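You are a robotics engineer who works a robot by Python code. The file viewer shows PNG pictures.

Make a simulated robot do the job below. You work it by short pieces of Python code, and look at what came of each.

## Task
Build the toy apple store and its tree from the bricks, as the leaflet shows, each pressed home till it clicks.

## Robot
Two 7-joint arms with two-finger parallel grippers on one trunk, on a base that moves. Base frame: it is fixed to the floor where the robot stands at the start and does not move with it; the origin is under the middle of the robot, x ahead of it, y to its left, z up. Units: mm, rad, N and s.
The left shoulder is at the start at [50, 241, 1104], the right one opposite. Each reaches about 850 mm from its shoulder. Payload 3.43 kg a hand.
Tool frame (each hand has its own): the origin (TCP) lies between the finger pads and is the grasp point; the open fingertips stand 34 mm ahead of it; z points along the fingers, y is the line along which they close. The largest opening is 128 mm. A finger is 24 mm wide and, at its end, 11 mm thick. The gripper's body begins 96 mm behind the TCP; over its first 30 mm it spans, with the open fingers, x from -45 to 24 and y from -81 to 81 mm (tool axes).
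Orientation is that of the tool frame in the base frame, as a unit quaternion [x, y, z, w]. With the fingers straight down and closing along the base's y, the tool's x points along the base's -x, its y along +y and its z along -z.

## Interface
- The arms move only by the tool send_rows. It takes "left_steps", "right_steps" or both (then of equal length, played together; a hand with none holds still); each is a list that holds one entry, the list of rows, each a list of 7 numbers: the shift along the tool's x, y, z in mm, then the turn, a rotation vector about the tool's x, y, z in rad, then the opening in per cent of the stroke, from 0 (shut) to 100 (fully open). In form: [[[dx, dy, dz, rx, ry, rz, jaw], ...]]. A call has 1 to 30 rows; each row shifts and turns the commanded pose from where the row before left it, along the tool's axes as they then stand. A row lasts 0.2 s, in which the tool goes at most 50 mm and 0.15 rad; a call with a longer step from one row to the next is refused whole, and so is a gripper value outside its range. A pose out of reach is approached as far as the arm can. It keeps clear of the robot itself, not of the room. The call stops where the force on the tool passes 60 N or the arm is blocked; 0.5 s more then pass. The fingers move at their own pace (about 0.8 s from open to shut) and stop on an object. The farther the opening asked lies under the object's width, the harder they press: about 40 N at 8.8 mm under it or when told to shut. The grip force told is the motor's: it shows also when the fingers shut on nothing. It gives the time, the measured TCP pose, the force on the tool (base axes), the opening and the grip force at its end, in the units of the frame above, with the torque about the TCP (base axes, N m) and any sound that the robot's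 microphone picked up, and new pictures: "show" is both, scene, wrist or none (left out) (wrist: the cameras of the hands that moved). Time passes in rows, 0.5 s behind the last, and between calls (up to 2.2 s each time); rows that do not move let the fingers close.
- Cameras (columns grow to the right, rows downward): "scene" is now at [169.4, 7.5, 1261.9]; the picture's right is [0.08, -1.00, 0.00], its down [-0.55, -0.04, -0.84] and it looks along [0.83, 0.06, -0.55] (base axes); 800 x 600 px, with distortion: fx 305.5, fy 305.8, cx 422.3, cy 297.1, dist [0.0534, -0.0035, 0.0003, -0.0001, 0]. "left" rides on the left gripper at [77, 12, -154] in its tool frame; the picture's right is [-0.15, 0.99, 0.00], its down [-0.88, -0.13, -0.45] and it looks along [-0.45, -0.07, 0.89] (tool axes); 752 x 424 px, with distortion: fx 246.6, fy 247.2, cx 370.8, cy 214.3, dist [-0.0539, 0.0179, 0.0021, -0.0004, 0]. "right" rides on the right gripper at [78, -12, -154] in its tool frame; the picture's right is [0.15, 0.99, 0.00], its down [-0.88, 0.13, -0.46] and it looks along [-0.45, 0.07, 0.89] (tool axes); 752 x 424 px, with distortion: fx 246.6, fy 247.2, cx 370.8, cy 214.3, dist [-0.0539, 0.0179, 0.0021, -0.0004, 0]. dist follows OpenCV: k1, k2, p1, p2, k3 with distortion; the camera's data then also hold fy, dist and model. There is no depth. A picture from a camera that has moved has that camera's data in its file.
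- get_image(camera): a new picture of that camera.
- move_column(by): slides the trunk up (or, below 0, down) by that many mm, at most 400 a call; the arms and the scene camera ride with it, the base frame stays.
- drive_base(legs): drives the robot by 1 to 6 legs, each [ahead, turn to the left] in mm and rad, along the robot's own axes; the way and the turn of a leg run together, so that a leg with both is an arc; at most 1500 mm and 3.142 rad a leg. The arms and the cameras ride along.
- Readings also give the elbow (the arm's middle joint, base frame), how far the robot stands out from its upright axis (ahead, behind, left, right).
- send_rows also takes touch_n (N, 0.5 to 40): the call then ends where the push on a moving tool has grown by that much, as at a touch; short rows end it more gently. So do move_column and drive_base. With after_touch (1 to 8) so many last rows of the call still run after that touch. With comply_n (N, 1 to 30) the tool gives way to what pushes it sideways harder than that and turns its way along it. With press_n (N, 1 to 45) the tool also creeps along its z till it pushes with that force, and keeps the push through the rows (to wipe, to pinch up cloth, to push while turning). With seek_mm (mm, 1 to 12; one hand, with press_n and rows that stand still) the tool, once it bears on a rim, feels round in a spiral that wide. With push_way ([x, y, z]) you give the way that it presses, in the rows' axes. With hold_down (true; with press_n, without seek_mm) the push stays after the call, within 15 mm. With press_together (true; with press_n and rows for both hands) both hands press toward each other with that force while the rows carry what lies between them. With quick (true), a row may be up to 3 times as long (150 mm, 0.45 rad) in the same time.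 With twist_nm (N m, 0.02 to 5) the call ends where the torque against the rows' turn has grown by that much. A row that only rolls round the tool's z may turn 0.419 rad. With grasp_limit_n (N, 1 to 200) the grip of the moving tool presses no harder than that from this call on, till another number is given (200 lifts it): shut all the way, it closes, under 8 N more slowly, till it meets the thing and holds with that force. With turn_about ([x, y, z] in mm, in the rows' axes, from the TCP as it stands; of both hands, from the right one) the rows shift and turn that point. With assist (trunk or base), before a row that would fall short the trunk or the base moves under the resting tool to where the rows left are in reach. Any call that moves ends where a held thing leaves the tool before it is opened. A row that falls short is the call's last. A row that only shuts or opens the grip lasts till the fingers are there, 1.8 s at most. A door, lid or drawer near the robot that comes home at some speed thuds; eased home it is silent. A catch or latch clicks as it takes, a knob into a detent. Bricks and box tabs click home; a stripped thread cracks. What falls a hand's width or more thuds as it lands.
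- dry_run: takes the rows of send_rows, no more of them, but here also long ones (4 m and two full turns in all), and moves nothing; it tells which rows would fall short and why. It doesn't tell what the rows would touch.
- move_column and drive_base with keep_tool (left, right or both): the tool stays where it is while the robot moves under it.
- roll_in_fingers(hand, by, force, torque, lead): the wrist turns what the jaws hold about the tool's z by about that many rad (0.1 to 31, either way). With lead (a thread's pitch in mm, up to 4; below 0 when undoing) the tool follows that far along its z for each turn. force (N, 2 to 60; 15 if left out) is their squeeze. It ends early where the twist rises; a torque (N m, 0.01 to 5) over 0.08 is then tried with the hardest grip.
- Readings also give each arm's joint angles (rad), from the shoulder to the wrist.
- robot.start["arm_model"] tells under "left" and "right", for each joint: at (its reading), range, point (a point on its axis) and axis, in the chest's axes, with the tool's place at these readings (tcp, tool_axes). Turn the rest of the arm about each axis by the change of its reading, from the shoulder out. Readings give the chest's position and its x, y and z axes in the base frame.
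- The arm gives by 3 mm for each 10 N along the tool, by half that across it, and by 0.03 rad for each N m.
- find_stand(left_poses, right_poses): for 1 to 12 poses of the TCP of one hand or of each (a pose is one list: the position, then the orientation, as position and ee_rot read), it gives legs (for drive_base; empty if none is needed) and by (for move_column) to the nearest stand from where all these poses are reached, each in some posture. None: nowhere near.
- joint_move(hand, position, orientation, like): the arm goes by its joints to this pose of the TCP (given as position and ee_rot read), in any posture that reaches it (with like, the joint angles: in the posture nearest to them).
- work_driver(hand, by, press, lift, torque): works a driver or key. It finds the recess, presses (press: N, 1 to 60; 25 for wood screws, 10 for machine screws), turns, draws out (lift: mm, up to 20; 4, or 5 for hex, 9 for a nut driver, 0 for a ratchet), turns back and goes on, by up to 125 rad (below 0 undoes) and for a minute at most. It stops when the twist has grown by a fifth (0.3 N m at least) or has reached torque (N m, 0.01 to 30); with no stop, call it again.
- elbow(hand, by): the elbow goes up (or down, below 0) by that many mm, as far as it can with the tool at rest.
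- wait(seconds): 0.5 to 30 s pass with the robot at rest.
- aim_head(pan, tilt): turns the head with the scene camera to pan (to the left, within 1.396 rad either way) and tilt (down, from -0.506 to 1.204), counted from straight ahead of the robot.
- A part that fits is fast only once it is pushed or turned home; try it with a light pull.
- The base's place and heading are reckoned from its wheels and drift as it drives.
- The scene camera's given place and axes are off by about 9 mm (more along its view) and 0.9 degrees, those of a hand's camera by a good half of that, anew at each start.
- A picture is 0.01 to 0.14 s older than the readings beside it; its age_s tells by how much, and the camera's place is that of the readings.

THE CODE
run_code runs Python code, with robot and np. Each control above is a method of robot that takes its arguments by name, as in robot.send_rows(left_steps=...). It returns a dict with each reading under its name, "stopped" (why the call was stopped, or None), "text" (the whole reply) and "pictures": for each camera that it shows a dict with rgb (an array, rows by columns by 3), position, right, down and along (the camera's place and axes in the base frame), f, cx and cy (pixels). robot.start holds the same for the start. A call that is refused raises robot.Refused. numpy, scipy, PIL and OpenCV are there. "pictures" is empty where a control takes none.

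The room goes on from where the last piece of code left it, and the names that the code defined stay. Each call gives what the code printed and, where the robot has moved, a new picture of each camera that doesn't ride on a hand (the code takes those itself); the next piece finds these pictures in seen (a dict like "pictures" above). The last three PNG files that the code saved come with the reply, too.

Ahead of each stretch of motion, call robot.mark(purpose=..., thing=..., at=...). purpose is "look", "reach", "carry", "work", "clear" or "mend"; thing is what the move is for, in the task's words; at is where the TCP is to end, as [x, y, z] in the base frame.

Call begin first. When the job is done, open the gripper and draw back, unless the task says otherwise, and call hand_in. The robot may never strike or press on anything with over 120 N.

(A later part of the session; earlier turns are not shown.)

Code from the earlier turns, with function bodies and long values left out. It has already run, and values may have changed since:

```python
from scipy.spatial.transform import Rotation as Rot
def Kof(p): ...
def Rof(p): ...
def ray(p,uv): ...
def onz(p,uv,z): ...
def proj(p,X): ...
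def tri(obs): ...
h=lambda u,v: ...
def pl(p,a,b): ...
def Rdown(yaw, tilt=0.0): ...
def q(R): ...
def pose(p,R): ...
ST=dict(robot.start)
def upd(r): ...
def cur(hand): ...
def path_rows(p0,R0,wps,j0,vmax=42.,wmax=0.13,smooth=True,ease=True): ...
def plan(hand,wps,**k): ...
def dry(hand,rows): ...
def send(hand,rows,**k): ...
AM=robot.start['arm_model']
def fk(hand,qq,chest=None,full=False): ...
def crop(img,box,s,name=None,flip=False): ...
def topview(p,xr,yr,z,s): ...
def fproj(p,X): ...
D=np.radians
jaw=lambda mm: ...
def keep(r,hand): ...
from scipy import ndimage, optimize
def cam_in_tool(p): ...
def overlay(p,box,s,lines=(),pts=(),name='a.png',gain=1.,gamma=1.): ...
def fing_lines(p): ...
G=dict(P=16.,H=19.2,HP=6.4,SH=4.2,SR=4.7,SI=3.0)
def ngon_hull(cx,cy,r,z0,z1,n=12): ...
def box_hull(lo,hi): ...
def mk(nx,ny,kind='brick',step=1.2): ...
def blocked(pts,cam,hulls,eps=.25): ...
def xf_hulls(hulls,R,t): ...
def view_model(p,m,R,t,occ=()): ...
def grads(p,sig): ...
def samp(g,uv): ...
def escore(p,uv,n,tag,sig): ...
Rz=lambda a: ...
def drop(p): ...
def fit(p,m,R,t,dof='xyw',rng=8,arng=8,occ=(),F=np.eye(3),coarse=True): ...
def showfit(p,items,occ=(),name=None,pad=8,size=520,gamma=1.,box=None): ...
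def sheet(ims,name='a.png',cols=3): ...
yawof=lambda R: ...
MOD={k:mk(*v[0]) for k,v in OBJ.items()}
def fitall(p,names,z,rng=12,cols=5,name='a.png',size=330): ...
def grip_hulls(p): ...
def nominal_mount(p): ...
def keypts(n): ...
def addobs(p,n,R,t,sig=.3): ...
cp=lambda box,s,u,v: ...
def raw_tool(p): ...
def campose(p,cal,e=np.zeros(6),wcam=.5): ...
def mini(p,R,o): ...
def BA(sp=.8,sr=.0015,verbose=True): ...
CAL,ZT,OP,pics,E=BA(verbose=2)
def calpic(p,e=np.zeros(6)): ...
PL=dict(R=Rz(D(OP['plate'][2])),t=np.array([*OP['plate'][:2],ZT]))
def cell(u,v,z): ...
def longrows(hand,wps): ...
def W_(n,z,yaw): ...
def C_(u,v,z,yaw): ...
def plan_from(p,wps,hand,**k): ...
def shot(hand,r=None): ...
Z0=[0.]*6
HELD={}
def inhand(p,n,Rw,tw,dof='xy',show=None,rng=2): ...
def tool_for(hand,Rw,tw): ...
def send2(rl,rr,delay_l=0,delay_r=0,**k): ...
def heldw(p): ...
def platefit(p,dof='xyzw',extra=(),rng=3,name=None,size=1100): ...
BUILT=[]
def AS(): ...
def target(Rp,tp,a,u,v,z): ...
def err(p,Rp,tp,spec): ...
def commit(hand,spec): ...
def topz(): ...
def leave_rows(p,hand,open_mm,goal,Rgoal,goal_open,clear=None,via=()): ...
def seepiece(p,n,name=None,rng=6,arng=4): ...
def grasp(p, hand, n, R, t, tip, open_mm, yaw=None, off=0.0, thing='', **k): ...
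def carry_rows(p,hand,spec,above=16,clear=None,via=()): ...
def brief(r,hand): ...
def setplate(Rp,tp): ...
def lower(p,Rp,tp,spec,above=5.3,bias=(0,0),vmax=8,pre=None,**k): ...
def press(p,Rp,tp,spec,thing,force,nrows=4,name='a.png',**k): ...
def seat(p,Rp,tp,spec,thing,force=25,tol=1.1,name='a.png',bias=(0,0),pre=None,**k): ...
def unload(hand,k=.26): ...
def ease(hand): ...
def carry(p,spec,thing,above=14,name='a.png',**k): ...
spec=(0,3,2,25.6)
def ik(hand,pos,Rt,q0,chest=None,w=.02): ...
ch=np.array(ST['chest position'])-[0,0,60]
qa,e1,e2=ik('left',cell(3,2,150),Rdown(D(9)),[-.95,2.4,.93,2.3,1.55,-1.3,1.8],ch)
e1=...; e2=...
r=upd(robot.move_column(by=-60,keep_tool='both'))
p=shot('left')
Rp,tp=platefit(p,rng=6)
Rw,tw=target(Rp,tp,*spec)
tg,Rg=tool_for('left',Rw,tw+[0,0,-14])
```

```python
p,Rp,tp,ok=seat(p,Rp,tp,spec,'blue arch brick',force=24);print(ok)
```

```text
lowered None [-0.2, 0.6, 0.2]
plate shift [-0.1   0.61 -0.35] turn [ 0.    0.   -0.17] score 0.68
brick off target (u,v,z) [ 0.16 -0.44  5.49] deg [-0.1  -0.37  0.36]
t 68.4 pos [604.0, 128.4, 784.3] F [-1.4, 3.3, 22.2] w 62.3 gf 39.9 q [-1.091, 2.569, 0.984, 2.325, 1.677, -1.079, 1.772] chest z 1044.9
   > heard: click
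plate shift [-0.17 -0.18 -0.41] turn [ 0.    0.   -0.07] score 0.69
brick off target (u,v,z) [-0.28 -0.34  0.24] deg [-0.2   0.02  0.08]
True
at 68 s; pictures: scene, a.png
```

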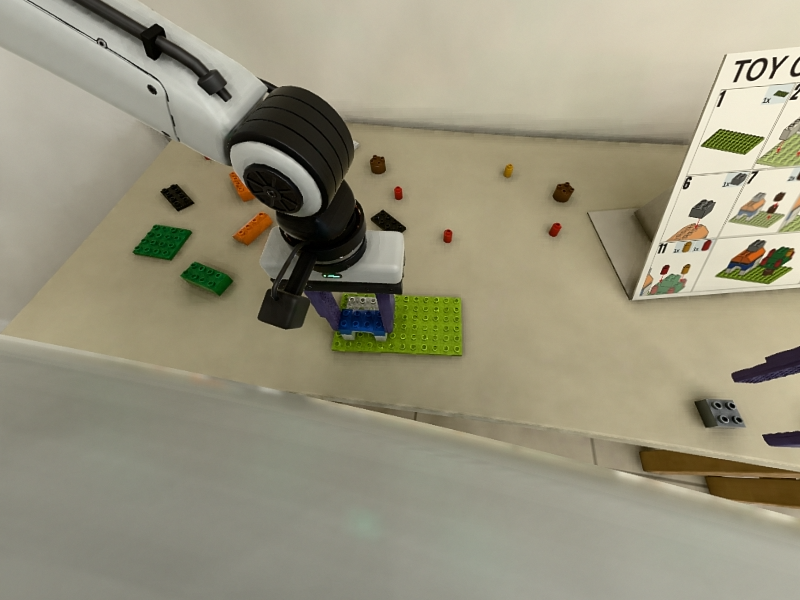

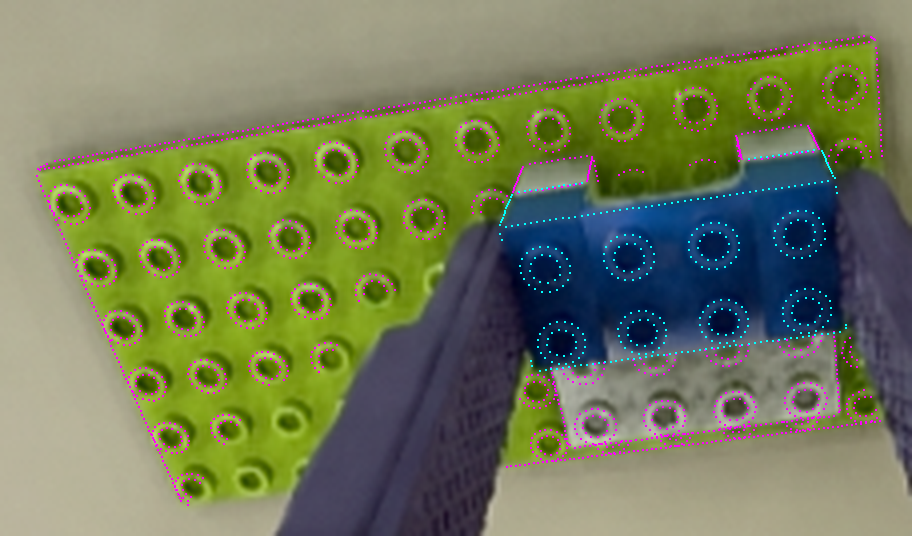

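```python
commit('left',spec)
up=p['tcp']+[6,14,88]
rows=ease('left')+[Z0+[jaw(78)]]+path_rows(p['tcp'],p['Rt'],[(p['tcp']+[0,0,42],p['Rt'],jaw(80)),(up,p['Rt'],jaw(88))],jaw(78))
robot.mark(purpose='clear',thing='blue arch brick',at=up.tolist())
r=send('left',rows);brief(r,'left')
goal=np.array([*OP['wh24a'][:2],ZT+135]);qa=np.array(r['left_joint angles'])
qb,e1,e2=ik('left',goal,Rdown(D(-32)),[1.6,.75,-1.5,1.2,1.6,-1.6,0]);print(qb,e1)
zs=[fk('left',qa+(qb-qa)*s_)[0][2] for s_ in np.linspace(0,1,21)];print(min(zs))
if min(zs)>ZT+80:
    robot.mark(purpose='reach',thing='white 2x4 brick',at=goal.tolist())
    r=upd(robot.joint_move(hand='left',position=goal.tolist(),orientation=q(Rdown(D(-32))),like=qb.tolist()));brief(r,'left')
    p=shot('left');R,t,s,im=seepiece(p,'wh24a','a.png')
    print(dry('left',longrows('left',[W_('wh24a',41,-32),W_('wh24a',130,-32),C_(3,4,130,9),C_(3,4,55,9),C_(3,4,130,9),W_('blka',100,-33),W_('blka',35,-33),W_('blka',130,-33),C_(2,3,130,-81),C_(2,3,70,-81),C_(2,3,140,-81),W_('blkb',100,-33),W_('blkb',35,-33),W_('blkb',130,-33),C_(4,3,130,-81),C_(4,3,70,-81),C_(4,3,140,-81),W_('or1',100,-109),W_('or1',38,-109)])))
```

```text
t 70.3 pos [611.6, 143.0, 873.7] F [-0.6, 0.0, 0.0] w 88.3 gf 0.0 q [-0.909, 2.436, 1.136, 2.306, 1.963, -1.269, 1.597] chest z 1045.6
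[ 1.63  0.82 -1.52  1.24  1.58 -1.67 -0.13] 0.001728710612143308
808.1154504605022
t 75.5 pos [858.3, 350.0, 856.2] F [-0.2, 0.0, -0.3] w 88.3 gf 0.1 q [1.573, 0.817, -1.429, 1.241, 1.525, -1.707, -0.134] chest z 1047.8
see wh24a [858.31 350.55] shift [-0.49  0.6 ] yaw 57.9 score 0.7
every row is in reach
at 75 s; pictures: scene, a.png
```

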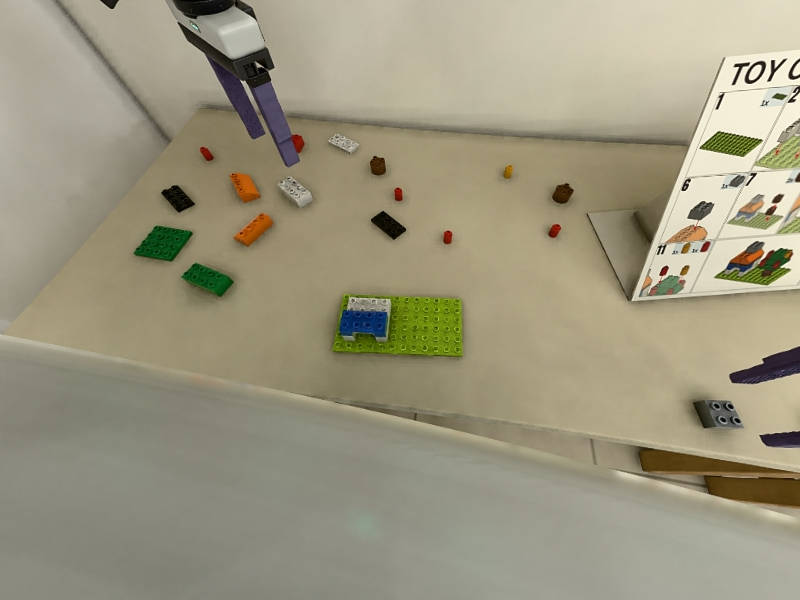

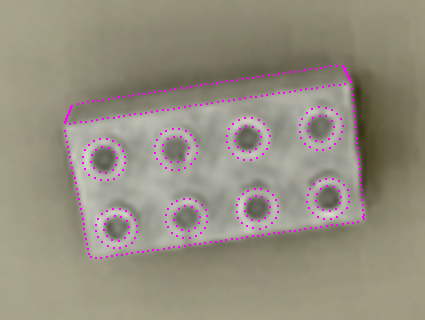

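```python
def pick_a(hand,spec4,want):
    """model turn in the plate frame that gives the tool the wanted yaw"""
    best=None
    for a in spec4:
        y=yawof(tool_for(hand,*target(PL['R'],PL['t'],a,3,3,0))[1]@np.diag([-1,1,-1.]));d=abs((y-want+180)%360-180)
        if best is None or d<best[0]: best=(d,a,y)
    print('place yaw',round(best[2],1),'a',best[1]);return best[1]
n='wh24a'
p=grasp(p,'left',n,R,t,5,78,thing='white 2x4 brick');inhand(p,n,R,t,show='b.png')
assert 60<ST['left_grip_width']<64
spec=(pick_a('left',(0,180),9),3,4,25.6)
p,Rp,tp=carry(p,spec,'white 2x4 brick',above=30)
```

```text
t 78.0 pos [857.0, 351.1, 758.0] F [-0.2, 0.0, -0.1] w 62.7 gf 40.2 q [1.401, 0.817, -1.44, 1.234, 1.466, -1.539, -0.154] chest z 1042.4
in hand wh24a [ 0.22 -0.04 37.81] turn [0. 0. 0.] score 0.64
place yaw 9.2 a 180
10 rows every row is in reach
t 80.5 pos [640.4, 131.7, 814.3] F [-0.5, -0.6, -0.2] w 62.7 gf 39.2 q [1.487, 0.707, -1.438, 2.213, 1.567, -1.674, 1.669] chest z 1037.7
plate shift [ 0.95 -0.11 -0.88] turn [0.   0.   0.22] score 0.68
brick off target (u,v,z) [ 1.76  2.03 31.34] deg [ 0.07  0.26 -0.06]
at 80 s; pictures: scene, b.png, a.png
```

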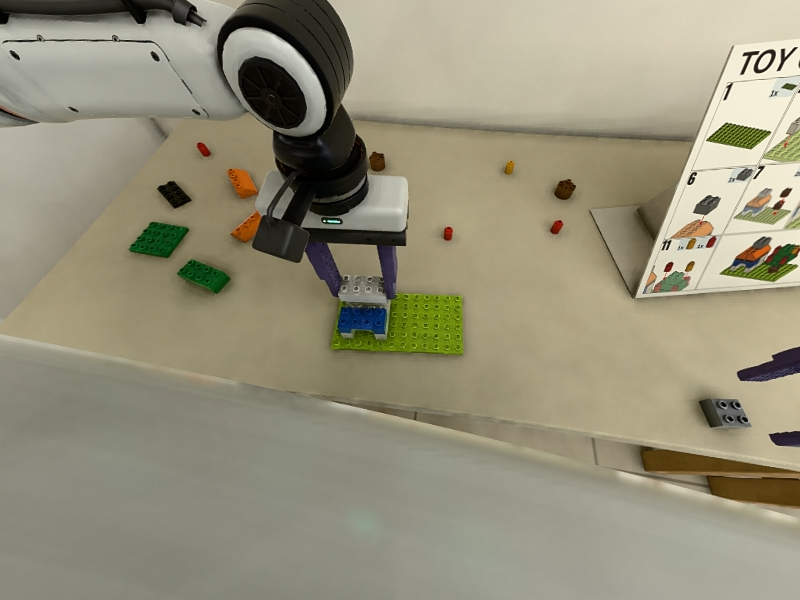

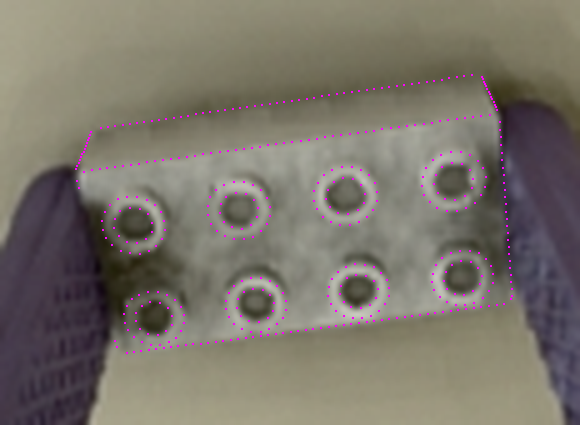

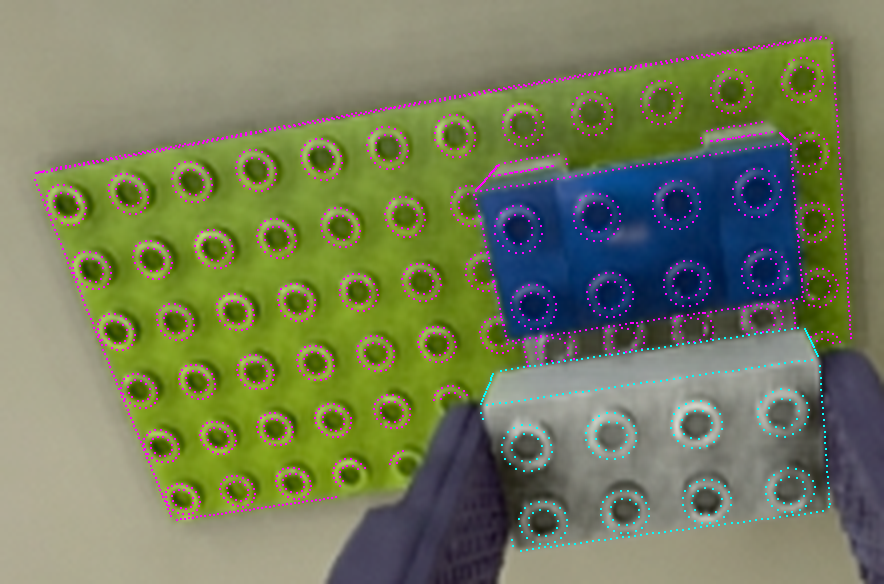

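```python
p,Rp,tp,ok=seat(p,Rp,tp,spec,'white 2x4 brick',force=32,bias=(0,.3),pre=(0,1.3));print(ok);brief(ST,'right')
```

```text
lowered None [-0.6, 1.0, -0.1]
plate shift [ 0.39 -0.37 -1.62] turn [0.   0.   0.15] score 0.69
brick off target (u,v,z) [ 0.15 -0.04  5.01] deg [ 0.03  0.31 -0.08]
t 82.8 pos [638.7, 131.7, 783.4] F [-0.8, 5.1, 30.4] w 62.7 gf 39.8 q [1.412, 0.717, -1.487, 2.222, 1.459, -1.627, 1.662] chest z 1042.0
   > heard: click
plate shift [ 2.37 -0.49 -1.86] turn [ 0.    0.   -0.03] score 0.7
brick off target (u,v,z) [-0.07 -0.34  0.83] deg [0.42 0.07 0.08]
True
t 82.8 pos [589.6, -345.6, 815.7] F [-0.2, 0.2, 0.5] w 53.5 gf 0.1 q [1.417, 1.566, -1.382, 2.391, -1.546, 1.6, -0.939] chest z 1042.0
   > heard: click
at 83 s; pictures: scene, a.png
```

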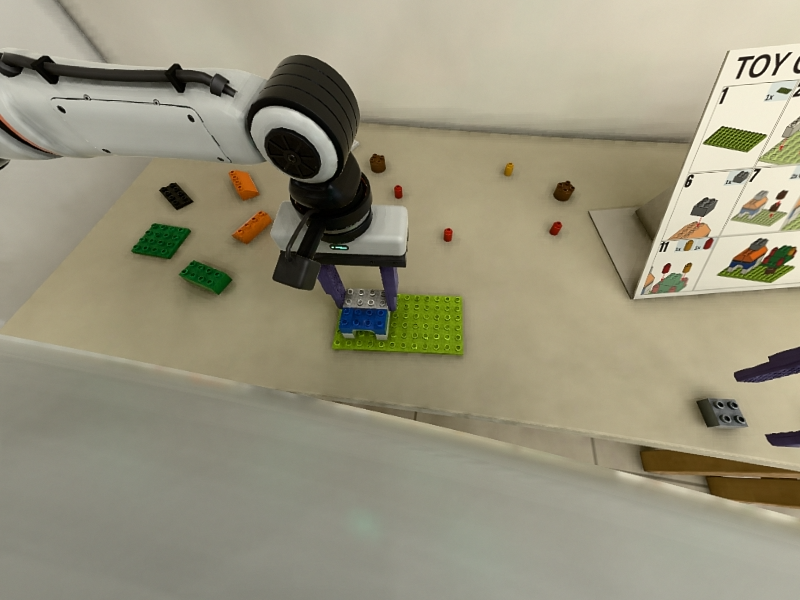

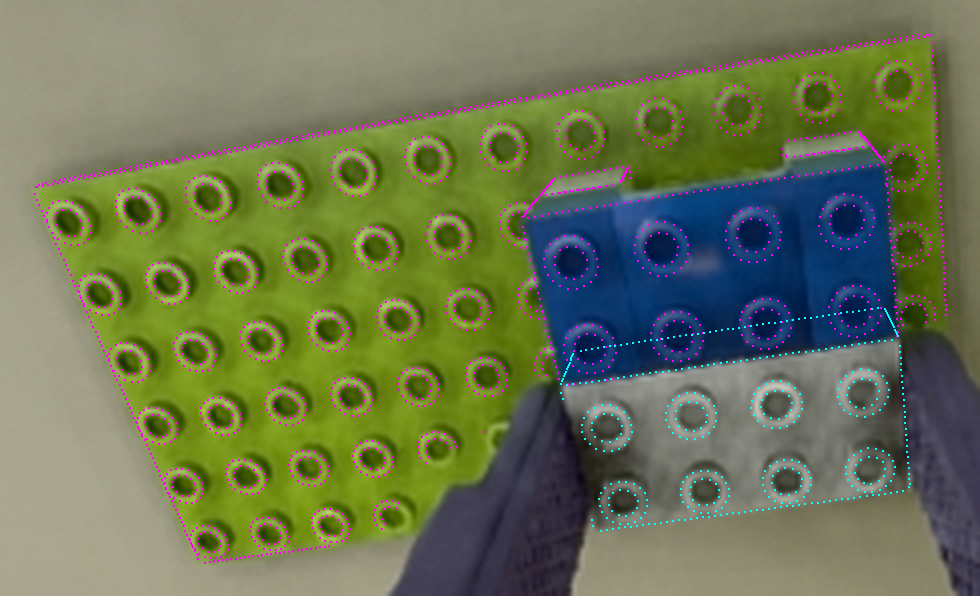

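```python
def go_next(p,spec,n,yaw,open_rel,open_next,thing,hover=42,rng=6,arng=4,off=0.,**k):
    hand=p['cam'];e=ease(hand);commit(hand,spec);Rg=Rdown(D(yaw))
    goal=np.array([*OP[n][:2],ZT+34+hover])-off*Rg[:,0]
    rows=e+leave_rows(p,hand,open_rel,goal,Rg,open_next,**k);d=dry(hand,rows);print(len(rows),'rows',d)
    if 'every row' not in d: HELD[hand]=LASTH;BUILT.pop();raise RuntimeError('not in reach')
    robot.mark(purpose='reach',thing=thing,at=goal.tolist())
    r=send(hand,rows,show='wrist');brief(r,hand);p=shot(hand,r)
    return (p,)+seepiece(p,n,'a.png',rng=rng,arng=arng)[:3]
LASTH=HELD['left']
p,R,t,s=go_next(p,spec,'blka',-33,78,84,'black 2x4 plate',hover=32)
R2_,t2,s2=fit(p,MOD['blka'],R,t,'xyzw',coarse=False);print(t2,p['tcp'],p['tcp_cam'],p['tcp_read'])
crop(p['rgb'],(0,0,752,424),1.5,'b.png')
```

```text
10 rows every row is in reach
t 85.7 pos [821.6, 154.6, 786.3] F [0.8, 0.3, -0.2] w 83.6 gf 0.0 q [1.461, 0.538, -1.463, 1.471, 1.477, -1.618, 0.36] chest z 1040.2
see blka [823.16 153.39] shift [0.68 0.65] yaw 57.2 score 0.69
[823.28 153.3  720.21] [821.54 154.19 786.69] [821.48 153.78 787.08] [821.6 154.6 786.3]
at 86 s; pictures: scene, a.png, b.png
```

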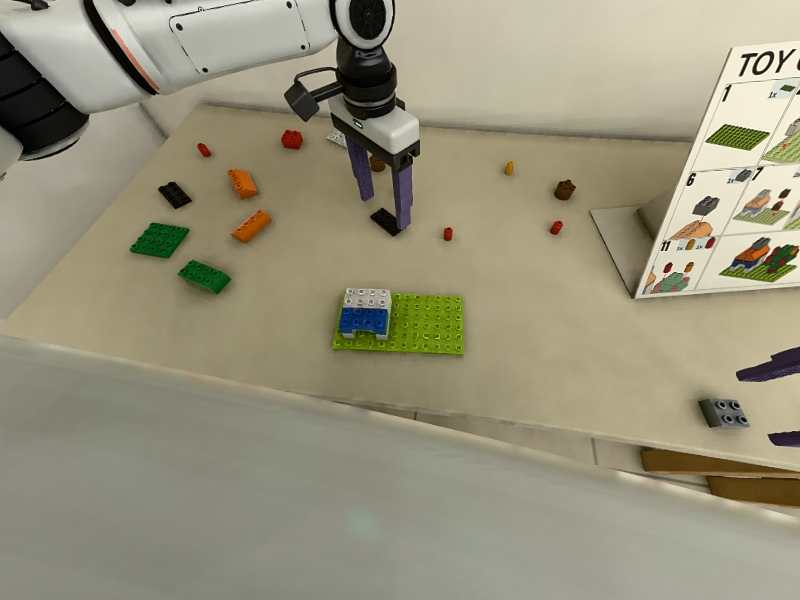

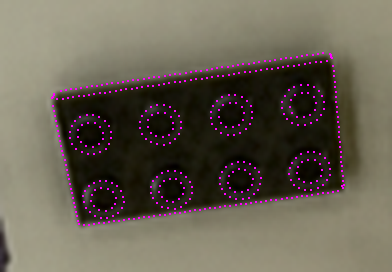

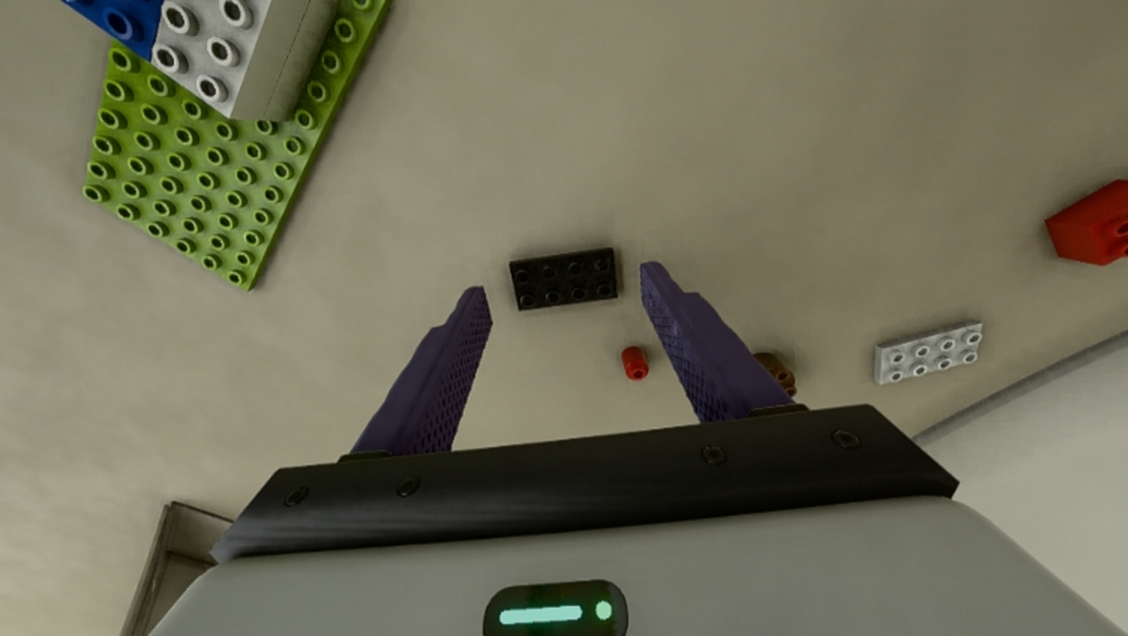

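```python
n='blka';Rg=Rdown(D(yawof(R)-90));tg=np.array([t[0],t[1],ZT+34+3.5]);j=jaw(76)
rows=plan_from(p,[(tg+[0,0,14],Rg,jaw(79)),(tg,Rg,j)],'left',vmax=6)+[[0,0,1.,0,0,0,j]]*7+[[0,0,-1.3,0,0,0,j]]
robot.mark(purpose='reach',thing='black 2x4 plate',at=(tg-[0,0,2.5]).tolist())
r=send('left',rows,touch_n=2.5,after_touch=1,show='wrist');brief(r,'left');p=shot('left',r);print(p['tcp'],p['tcp_cam'],p['tcp_read'])
R2_,t2,s2=fit(p,MOD['blka'],R,t,'xyzw',rng=2,arng=0);print(t2,s2,p['Rt'].T@(t2-p['tcp']))
showfit(p,[(MOD[n],R2_,t2)],name='a.png',pad=25,size=900,gamma=.6)
```

```text
t 89.3 pos [821.9, 152.2, 755.6] F [0.3, -0.1, -0.6] w 76.5 gf 0.1 q [1.407, 0.529, -1.48, 1.464, 1.428, -1.564, 0.361] chest z 1040.2
   > a touch in row 13; it went on from row 14
[821.76 152.24 755.48] [821.61 152.28 755.35] [821.9 152.2 755.6]
[823.6  153.48 718.79] 0.664906095411162 [-0.93  1.88 36.69]
at 89 s; pictures: scene, a.png
```

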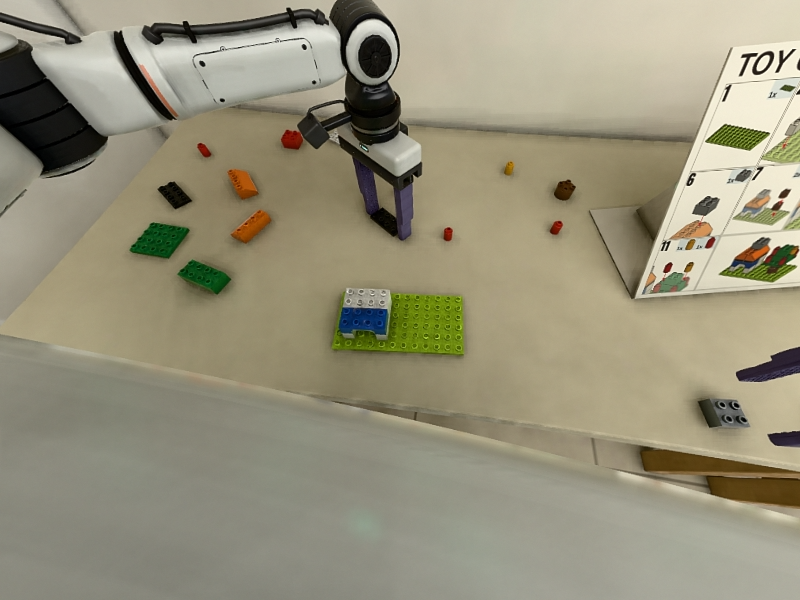

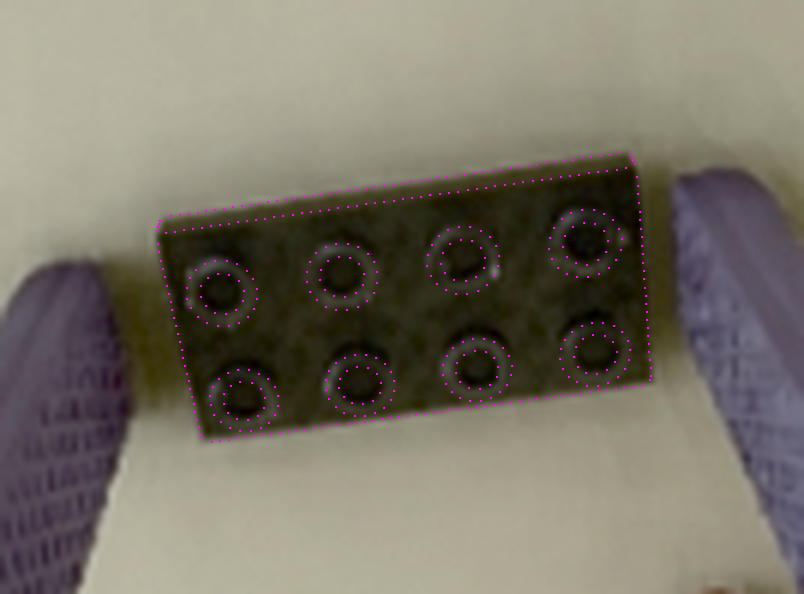

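```python
ZT=720.2;PL['t'][2]=ZT
r=send('left',[Z0+[0.]],show='wrist');brief(r,'left');p=shot('left',r)
inhand(p,n,R,[t[0],t[1],ZT],show='b.png')
assert 60<ST['left_grip_width']<64
spec=(pick_a('left',(90,-90),-81),4,3,44.8)
p,Rp,tp=carry(p,spec,'black 2x4 plate',above=15)
```

```text
t 90.5 pos [822.4, 152.4, 755.8] F [0.2, -0.2, 0.3] w 62.9 gf 39.8 q [1.407, 0.529, -1.48, 1.463, 1.428, -1.566, 0.361] chest z 1040.2
in hand blka [-0.12 -0.01 35.54] turn [0. 0. 0.] score 0.64
place yaw -80.8 a 90
10 rows every row is in reach
t 92.9 pos [625.9, 114.7, 816.1] F [-0.1, 0.4, 0.1] w 62.9 gf 40.1 q [1.459, 0.653, -1.41, 2.244, 1.557, -1.695, 0.171] chest z 1040.0
plate shift [-1.34 -0.16 -0.55] turn [0.   0.   0.11] score 0.66
brick off target (u,v,z) [-1.05  0.97 16.03] deg [ 0.12 -0.2  -0.43]
at 93 s; pictures: scene, b.png, a.png
```

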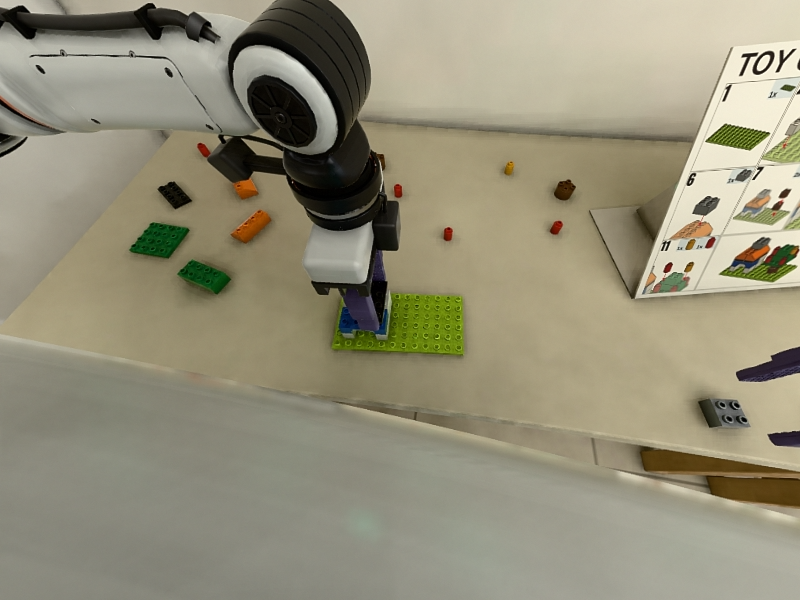

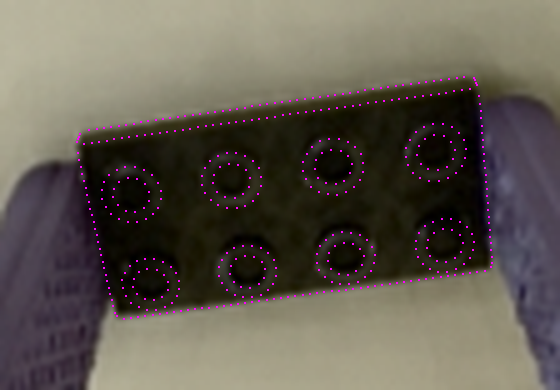

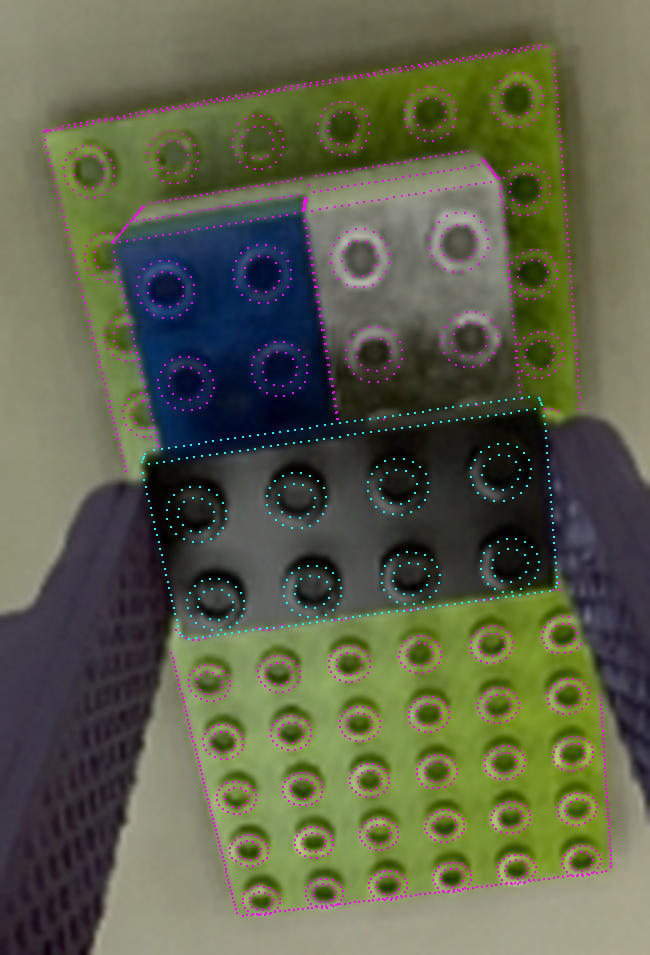

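```python
p,Rp,tp,ok=seat(p,Rp,tp,spec,'black 2x4 plate',force=32);print(ok)
```

```text
lowered None [-0.4, -1.3, -0.6]
plate shift [-1.52 -0.38 -0.15] turn [ 0.    0.   -0.04] score 0.68
brick off target (u,v,z) [-0.85  0.04  4.92] deg [ 0.04 -0.23  0.11]
t 94.6 pos [625.4, 113.8, 799.4] F [-1.6, 3.4, 27.3] w 62.9 gf 39.8 q [1.424, 0.651, -1.438, 2.246, 1.501, -1.676, 0.176] chest z 1039.1
   > heard: click
plate shift [-0.39  0.14 -1.58] turn [0.   0.   0.01] score 0.68
brick off target (u,v,z) [0.09 0.11 0.04] deg [ 0.54 -0.21  0.08]
True
at 95 s; pictures: scene, a.png
```

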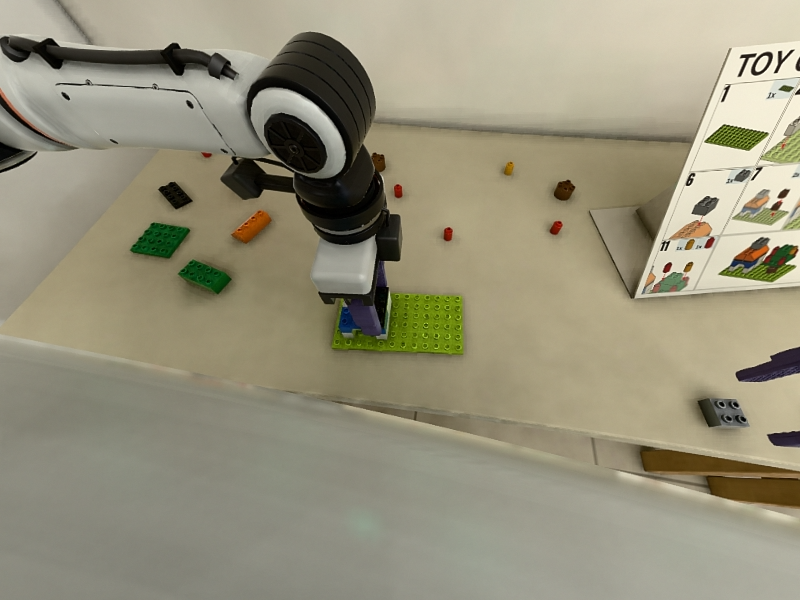

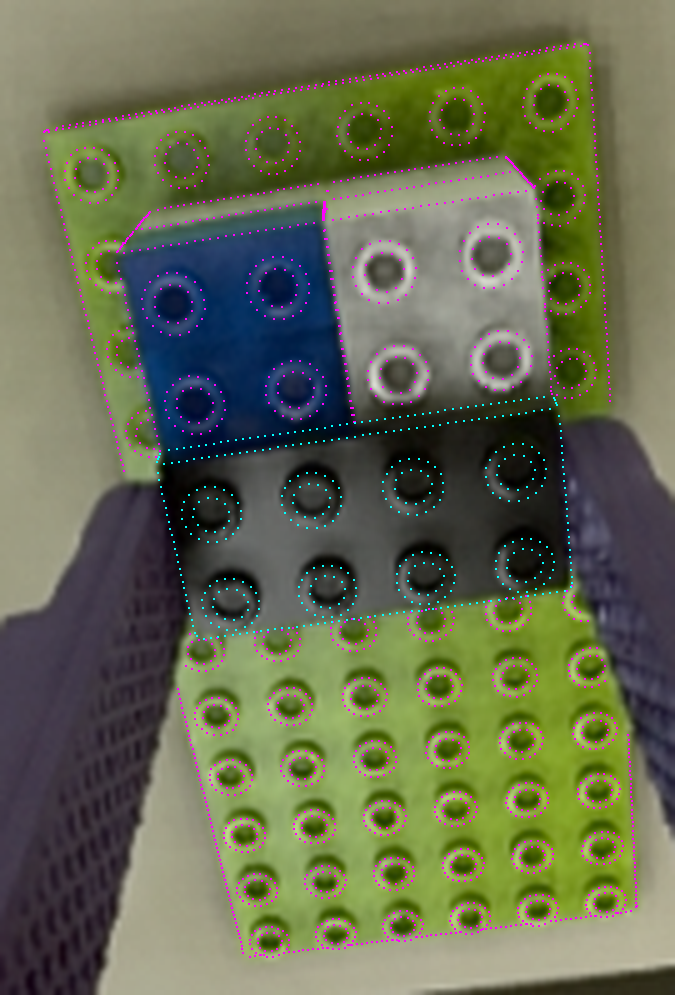

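```python
LASTH=HELD['left'];n='blkb'
p,R,t,s=go_next(p,spec,n,-32.5,78,84,'black 2x4 plate',hover=32)
assert s>.58
p=grasp(p,'left',n,R,t,1.4,76,thing='black 2x4 plate');inhand(p,n,R,t,show='b.png')
assert 60<ST['left_grip_width']<64 and HELD['left'][2][2]<37.2
spec=(pick_a('left',(90,-90),-81),2,3,44.8)
p,Rp,tp=carry(p,spec,'black 2x4 plate',above=17,name='c.png')
```

```text
16 rows every row is in reach
t 98.8 pos [792.0, 563.9, 783.6] F [-0.3, -0.8, -0.6] w 83.4 gf 0.1 q [1.414, 1.141, -1.381, 1.047, 1.494, -1.59, -0.665] chest z 1037.3
see blkb [797.86 561.25] shift [0.75 1.25] yaw 57.1 score 0.67
t 100.6 pos [799.1, 560.5, 754.7] F [-0.4, 0.7, 1.1] w 62.7 gf 40.1 q [1.358, 1.119, -1.381, 1.019, 1.496, -1.522, -0.67] chest z 1037.3
in hand blkb [ 1.02  0.08 35.3 ] turn [0. 0. 0.] score 0.58
place yaw -80.8 a 90
14 rows every row is in reach
t 103.9 pos [621.1, 142.7, 818.1] F [-0.3, -1.1, 0.2] w 62.7 gf 39.7 q [1.461, 0.756, -1.401, 2.3, 1.571, -1.691, 0.131] chest z 1041.1
plate shift [ 0.07 -0.27 -0.51] turn [0.  0.  0.1] score 0.67
brick off target (u,v,z) [ 1.78 -0.14 17.79] deg [ 0.3  -0.17  0.06]
at 104 s; pictures: scene, a.png, b.png, c.png
```

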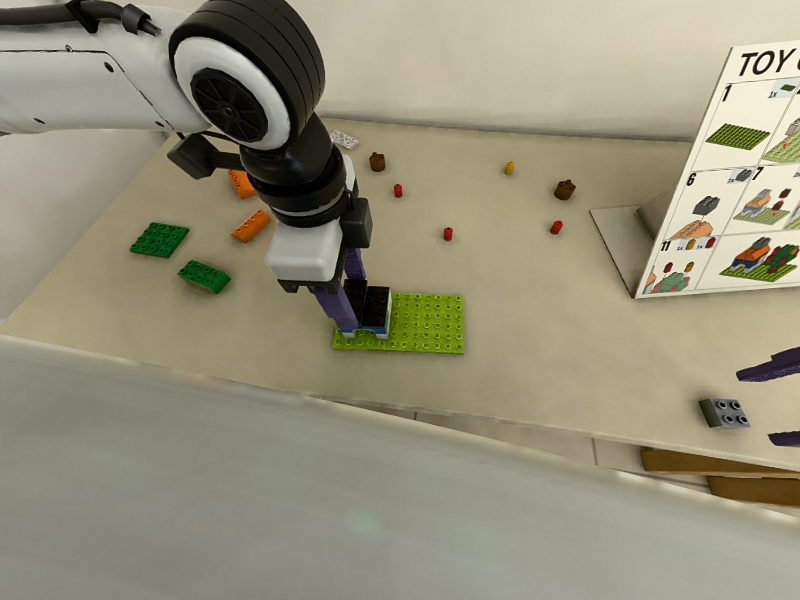

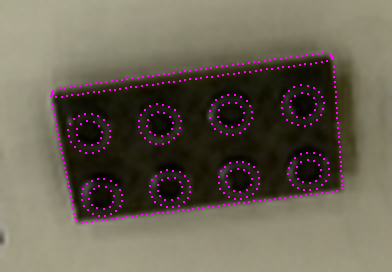

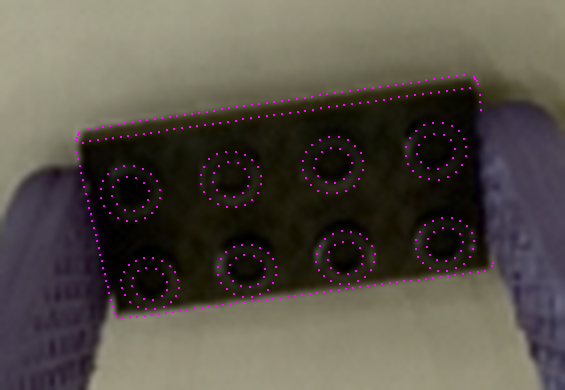

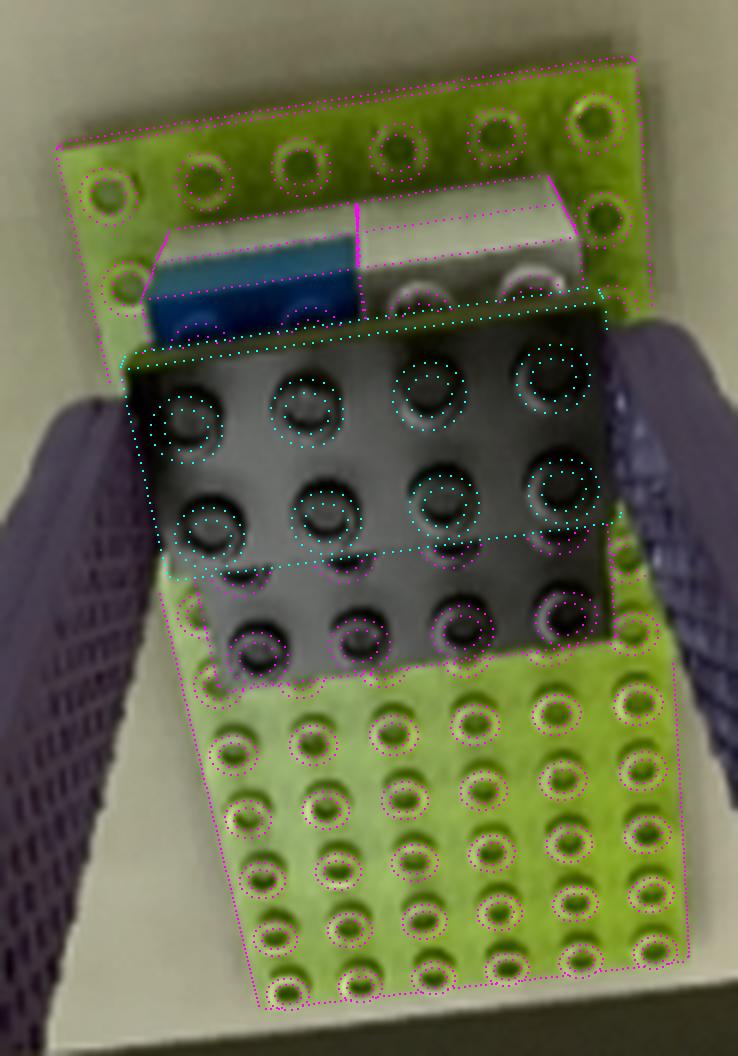

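```python
def seat(p,Rp,tp,spec,thing,force=25,tol=1.2,name='a.png',side=None,pre=None,**k):
    hand=p['cam'];Rw,tw=target(Rp,tp,*spec);sd=np.zeros(2) if side is None else np.array(side,float);bias=-.5*sd
    robot.mark(purpose='carry',thing=thing,at=tool_for(hand,Rw,tw)[0].tolist())
    p,Rp,tp,e,a=lower(p,Rp,tp,spec,bias=bias,pre=pre,above=5.8)
    bad=lambda tl: np.hypot(e[0],e[1])>tl or abs(a[2])>1. or (e[:2]@sd>.15 and e[2]>5.2)
    if bad(tol): p,Rp,tp,e,a=lower(p,Rp,tp,spec,above=5.0,bias=bias+np.array(e[:2]-bias)*.15)
    if bad(1.5): print('NOT PRESSED');return p,Rp,tp,False
    return press(p,Rp,tp,spec,thing,force,name=name,**k)
p,Rp,tp,ok=seat(p,Rp,tp,spec,'black 2x4 plate',force=32,side=(1,0));print(ok)
```

```text
lowered None [-0.1, -0.3, -0.2]
plate shift [-0.75 -0.84 -0.41] turn [0.   0.   0.04] score 0.66
brick off target (u,v,z) [-0.91  0.32  5.96] deg [ 0.12 -0.16 -0.  ]
t 106.0 pos [620.6, 145.0, 801.0] F [-4.0, 3.1, 28.1] w 62.7 gf 39.6 q [1.421, 0.77, -1.428, 2.299, 1.517, -1.67, 0.11] chest z 1040.0
   > heard: click
plate shift [ 0.41 -0.23 -0.07] turn [ 0.    0.   -0.06] score 0.65
brick off target (u,v,z) [-0.37  0.2   1.  ] deg [ 0.16 -0.16  0.06]
True
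at 106 s; pictures: scene, a.png
```

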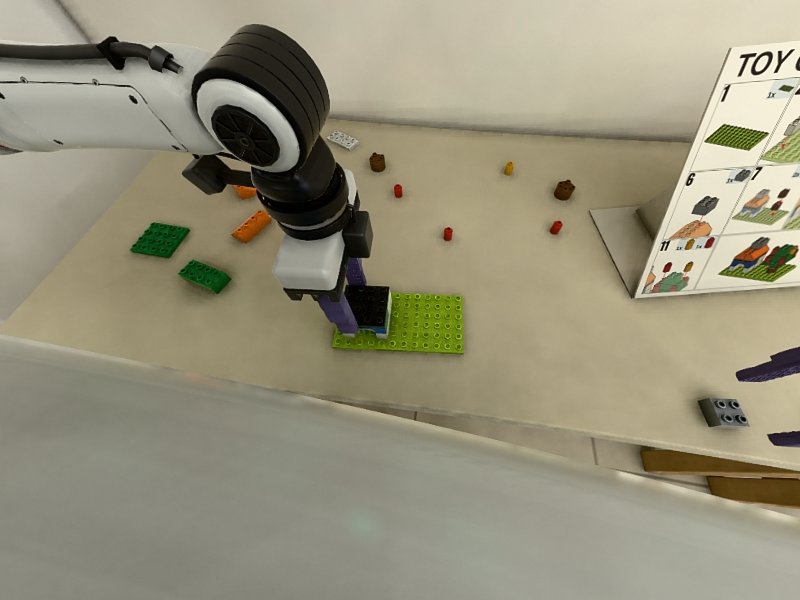

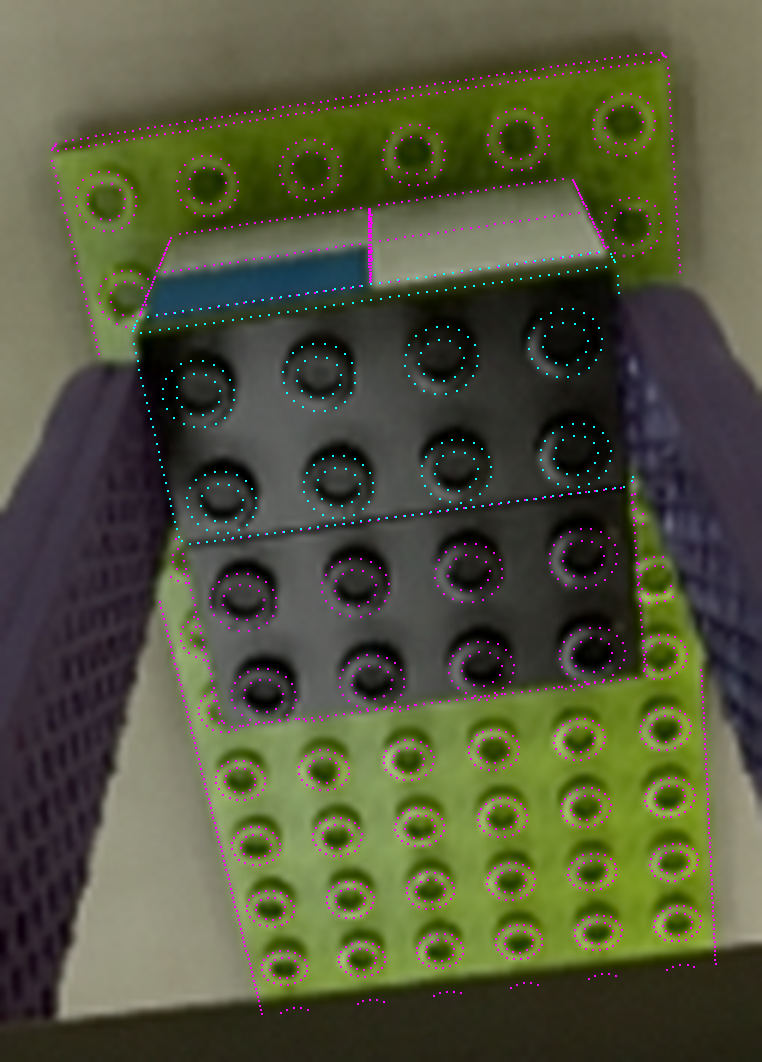

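```python
LASTH=HELD['left'];n='or2'
p,R,t,s=go_next(p,spec,n,-46,78,84,'orange roof slope',hover=44)
pv=p
assert s>.55
p=grasp(p,'left',n,R,t,2.5,76,thing='orange roof slope');inhand(p,n,R,t,show='b.png')
assert 60<ST['left_grip_width']<64
spec=(pick_a('left',(90,),-81),4,3,51.2)
p,Rp,tp=carry(p,spec,'orange roof slope',above=15,name='c.png')
```

```text
13 rows every row is in reach
t 109.6 pos [850.7, 450.3, 798.3] F [-1.4, 0.4, -0.4] w 83.6 gf 0.2 q [1.438, 0.93, -1.351, 1.105, 1.447, -1.639, -0.641] chest z 1039.6
see or2 [852.3  451.08] shift [1.19 0.94] yaw 43.6 score 0.59
t 111.5 pos [851.6, 451.4, 755.6] F [-0.2, 0.9, 0.7] w 62.8 gf 41.0 q [1.381, 0.913, -1.398, 1.061, 1.463, -1.541, -0.67] chest z 1041.2
in hand or2 [ 0.1  -0.04 35.97] turn [0. 0. 0.] score 0.58
place yaw -80.9 a 90
13 rows every row is in reach
t 114.5 pos [630.4, 110.3, 821.2] F [-0.8, -1.3, -0.9] w 62.8 gf 40.5 q [1.48, 0.628, -1.415, 2.222, 1.573, -1.702, 0.178] chest z 1041.1
plate shift [ 0.93 -0.31 -0.5 ] turn [ 0.    0.   -0.02] score 0.61
brick off target (u,v,z) [ 3.32  2.27 14.38] deg [ 0.3   0.34 -0.04]
at 115 s; pictures: scene, a.png, b.png, c.png
```

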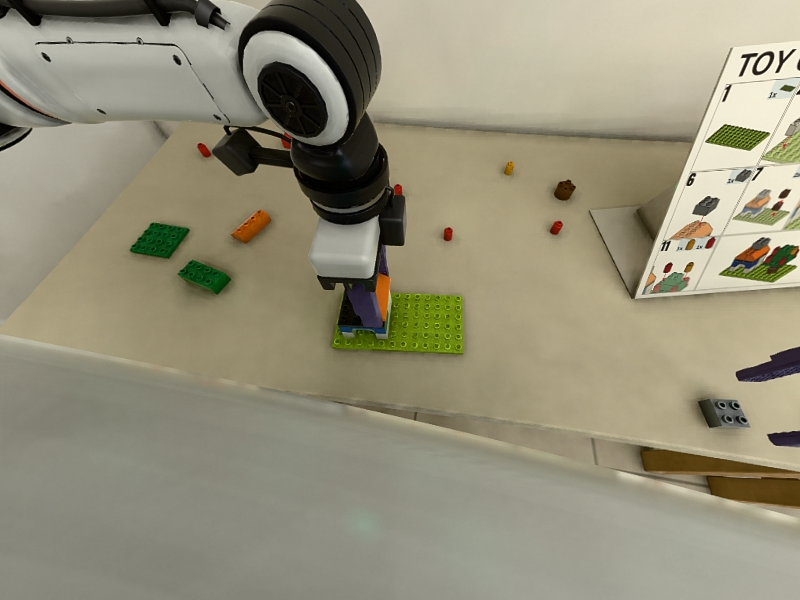

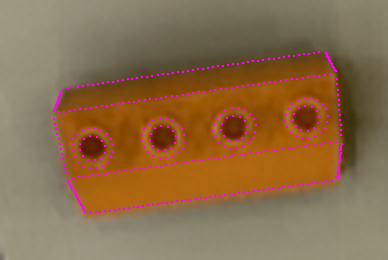

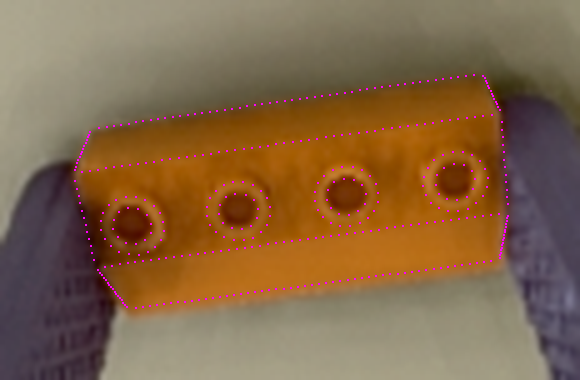

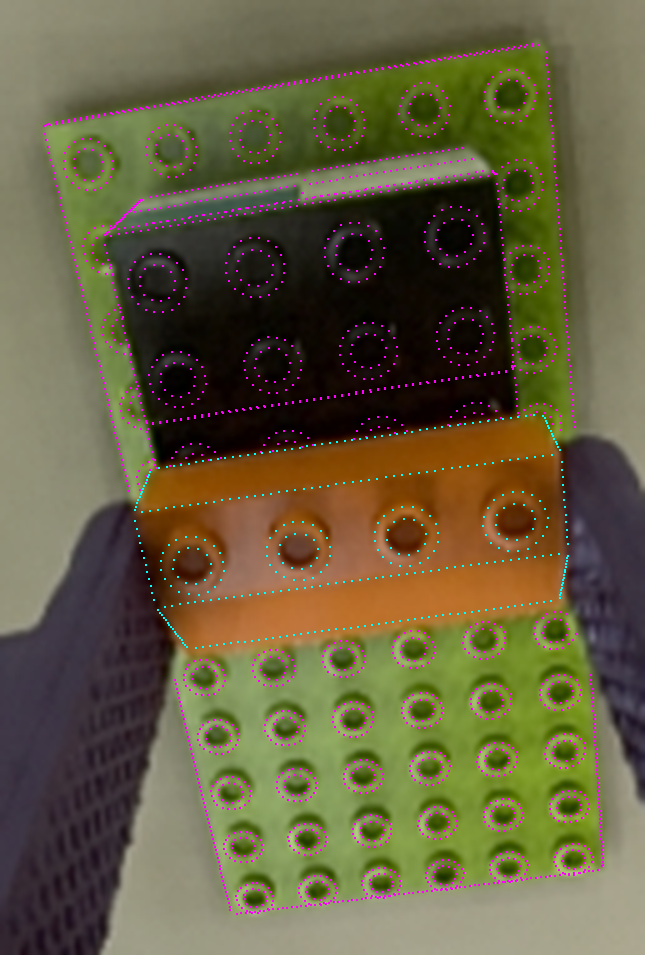

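```python
G['LIP']=6.2
for k in('or1','or2'): MOD[k]=mk(4,2,'slope')
n0,Rr,tr=HELD['left'];inhand(p,'or2',p['Rt']@Rr,p['tcp']+p['Rt']@tr)
p,Rp,tp,ok=seat(p,Rp,tp,spec,'orange roof slope',force=32);print(ok)
```

```text
in hand or2 [ 0.06 -0.04 35.97] turn [0. 0. 0.] score 0.62
lowered None [-0.2, -1.3, -0.1]
plate shift [-0.38 -0.47 -1.22] turn [ 0.    0.   -0.03] score 0.65
brick off target (u,v,z) [-1.02 -0.4   6.14] deg [0.27 0.21 0.04]
t 116.4 pos [626.1, 113.7, 807.5] F [-1.4, 2.1, 28.7] w 62.8 gf 40.2 q [1.449, 0.648, -1.436, 2.239, 1.529, -1.681, 0.173] chest z 1040.9
plate shift [-0.14  0.12 -1.21] turn [ 0.    0.   -0.03] score 0.66
brick off target (u,v,z) [0.02 0.1  0.56] deg [ 0.31  0.15 -0.04]
False
at 116 s; pictures: scene, a.png
```

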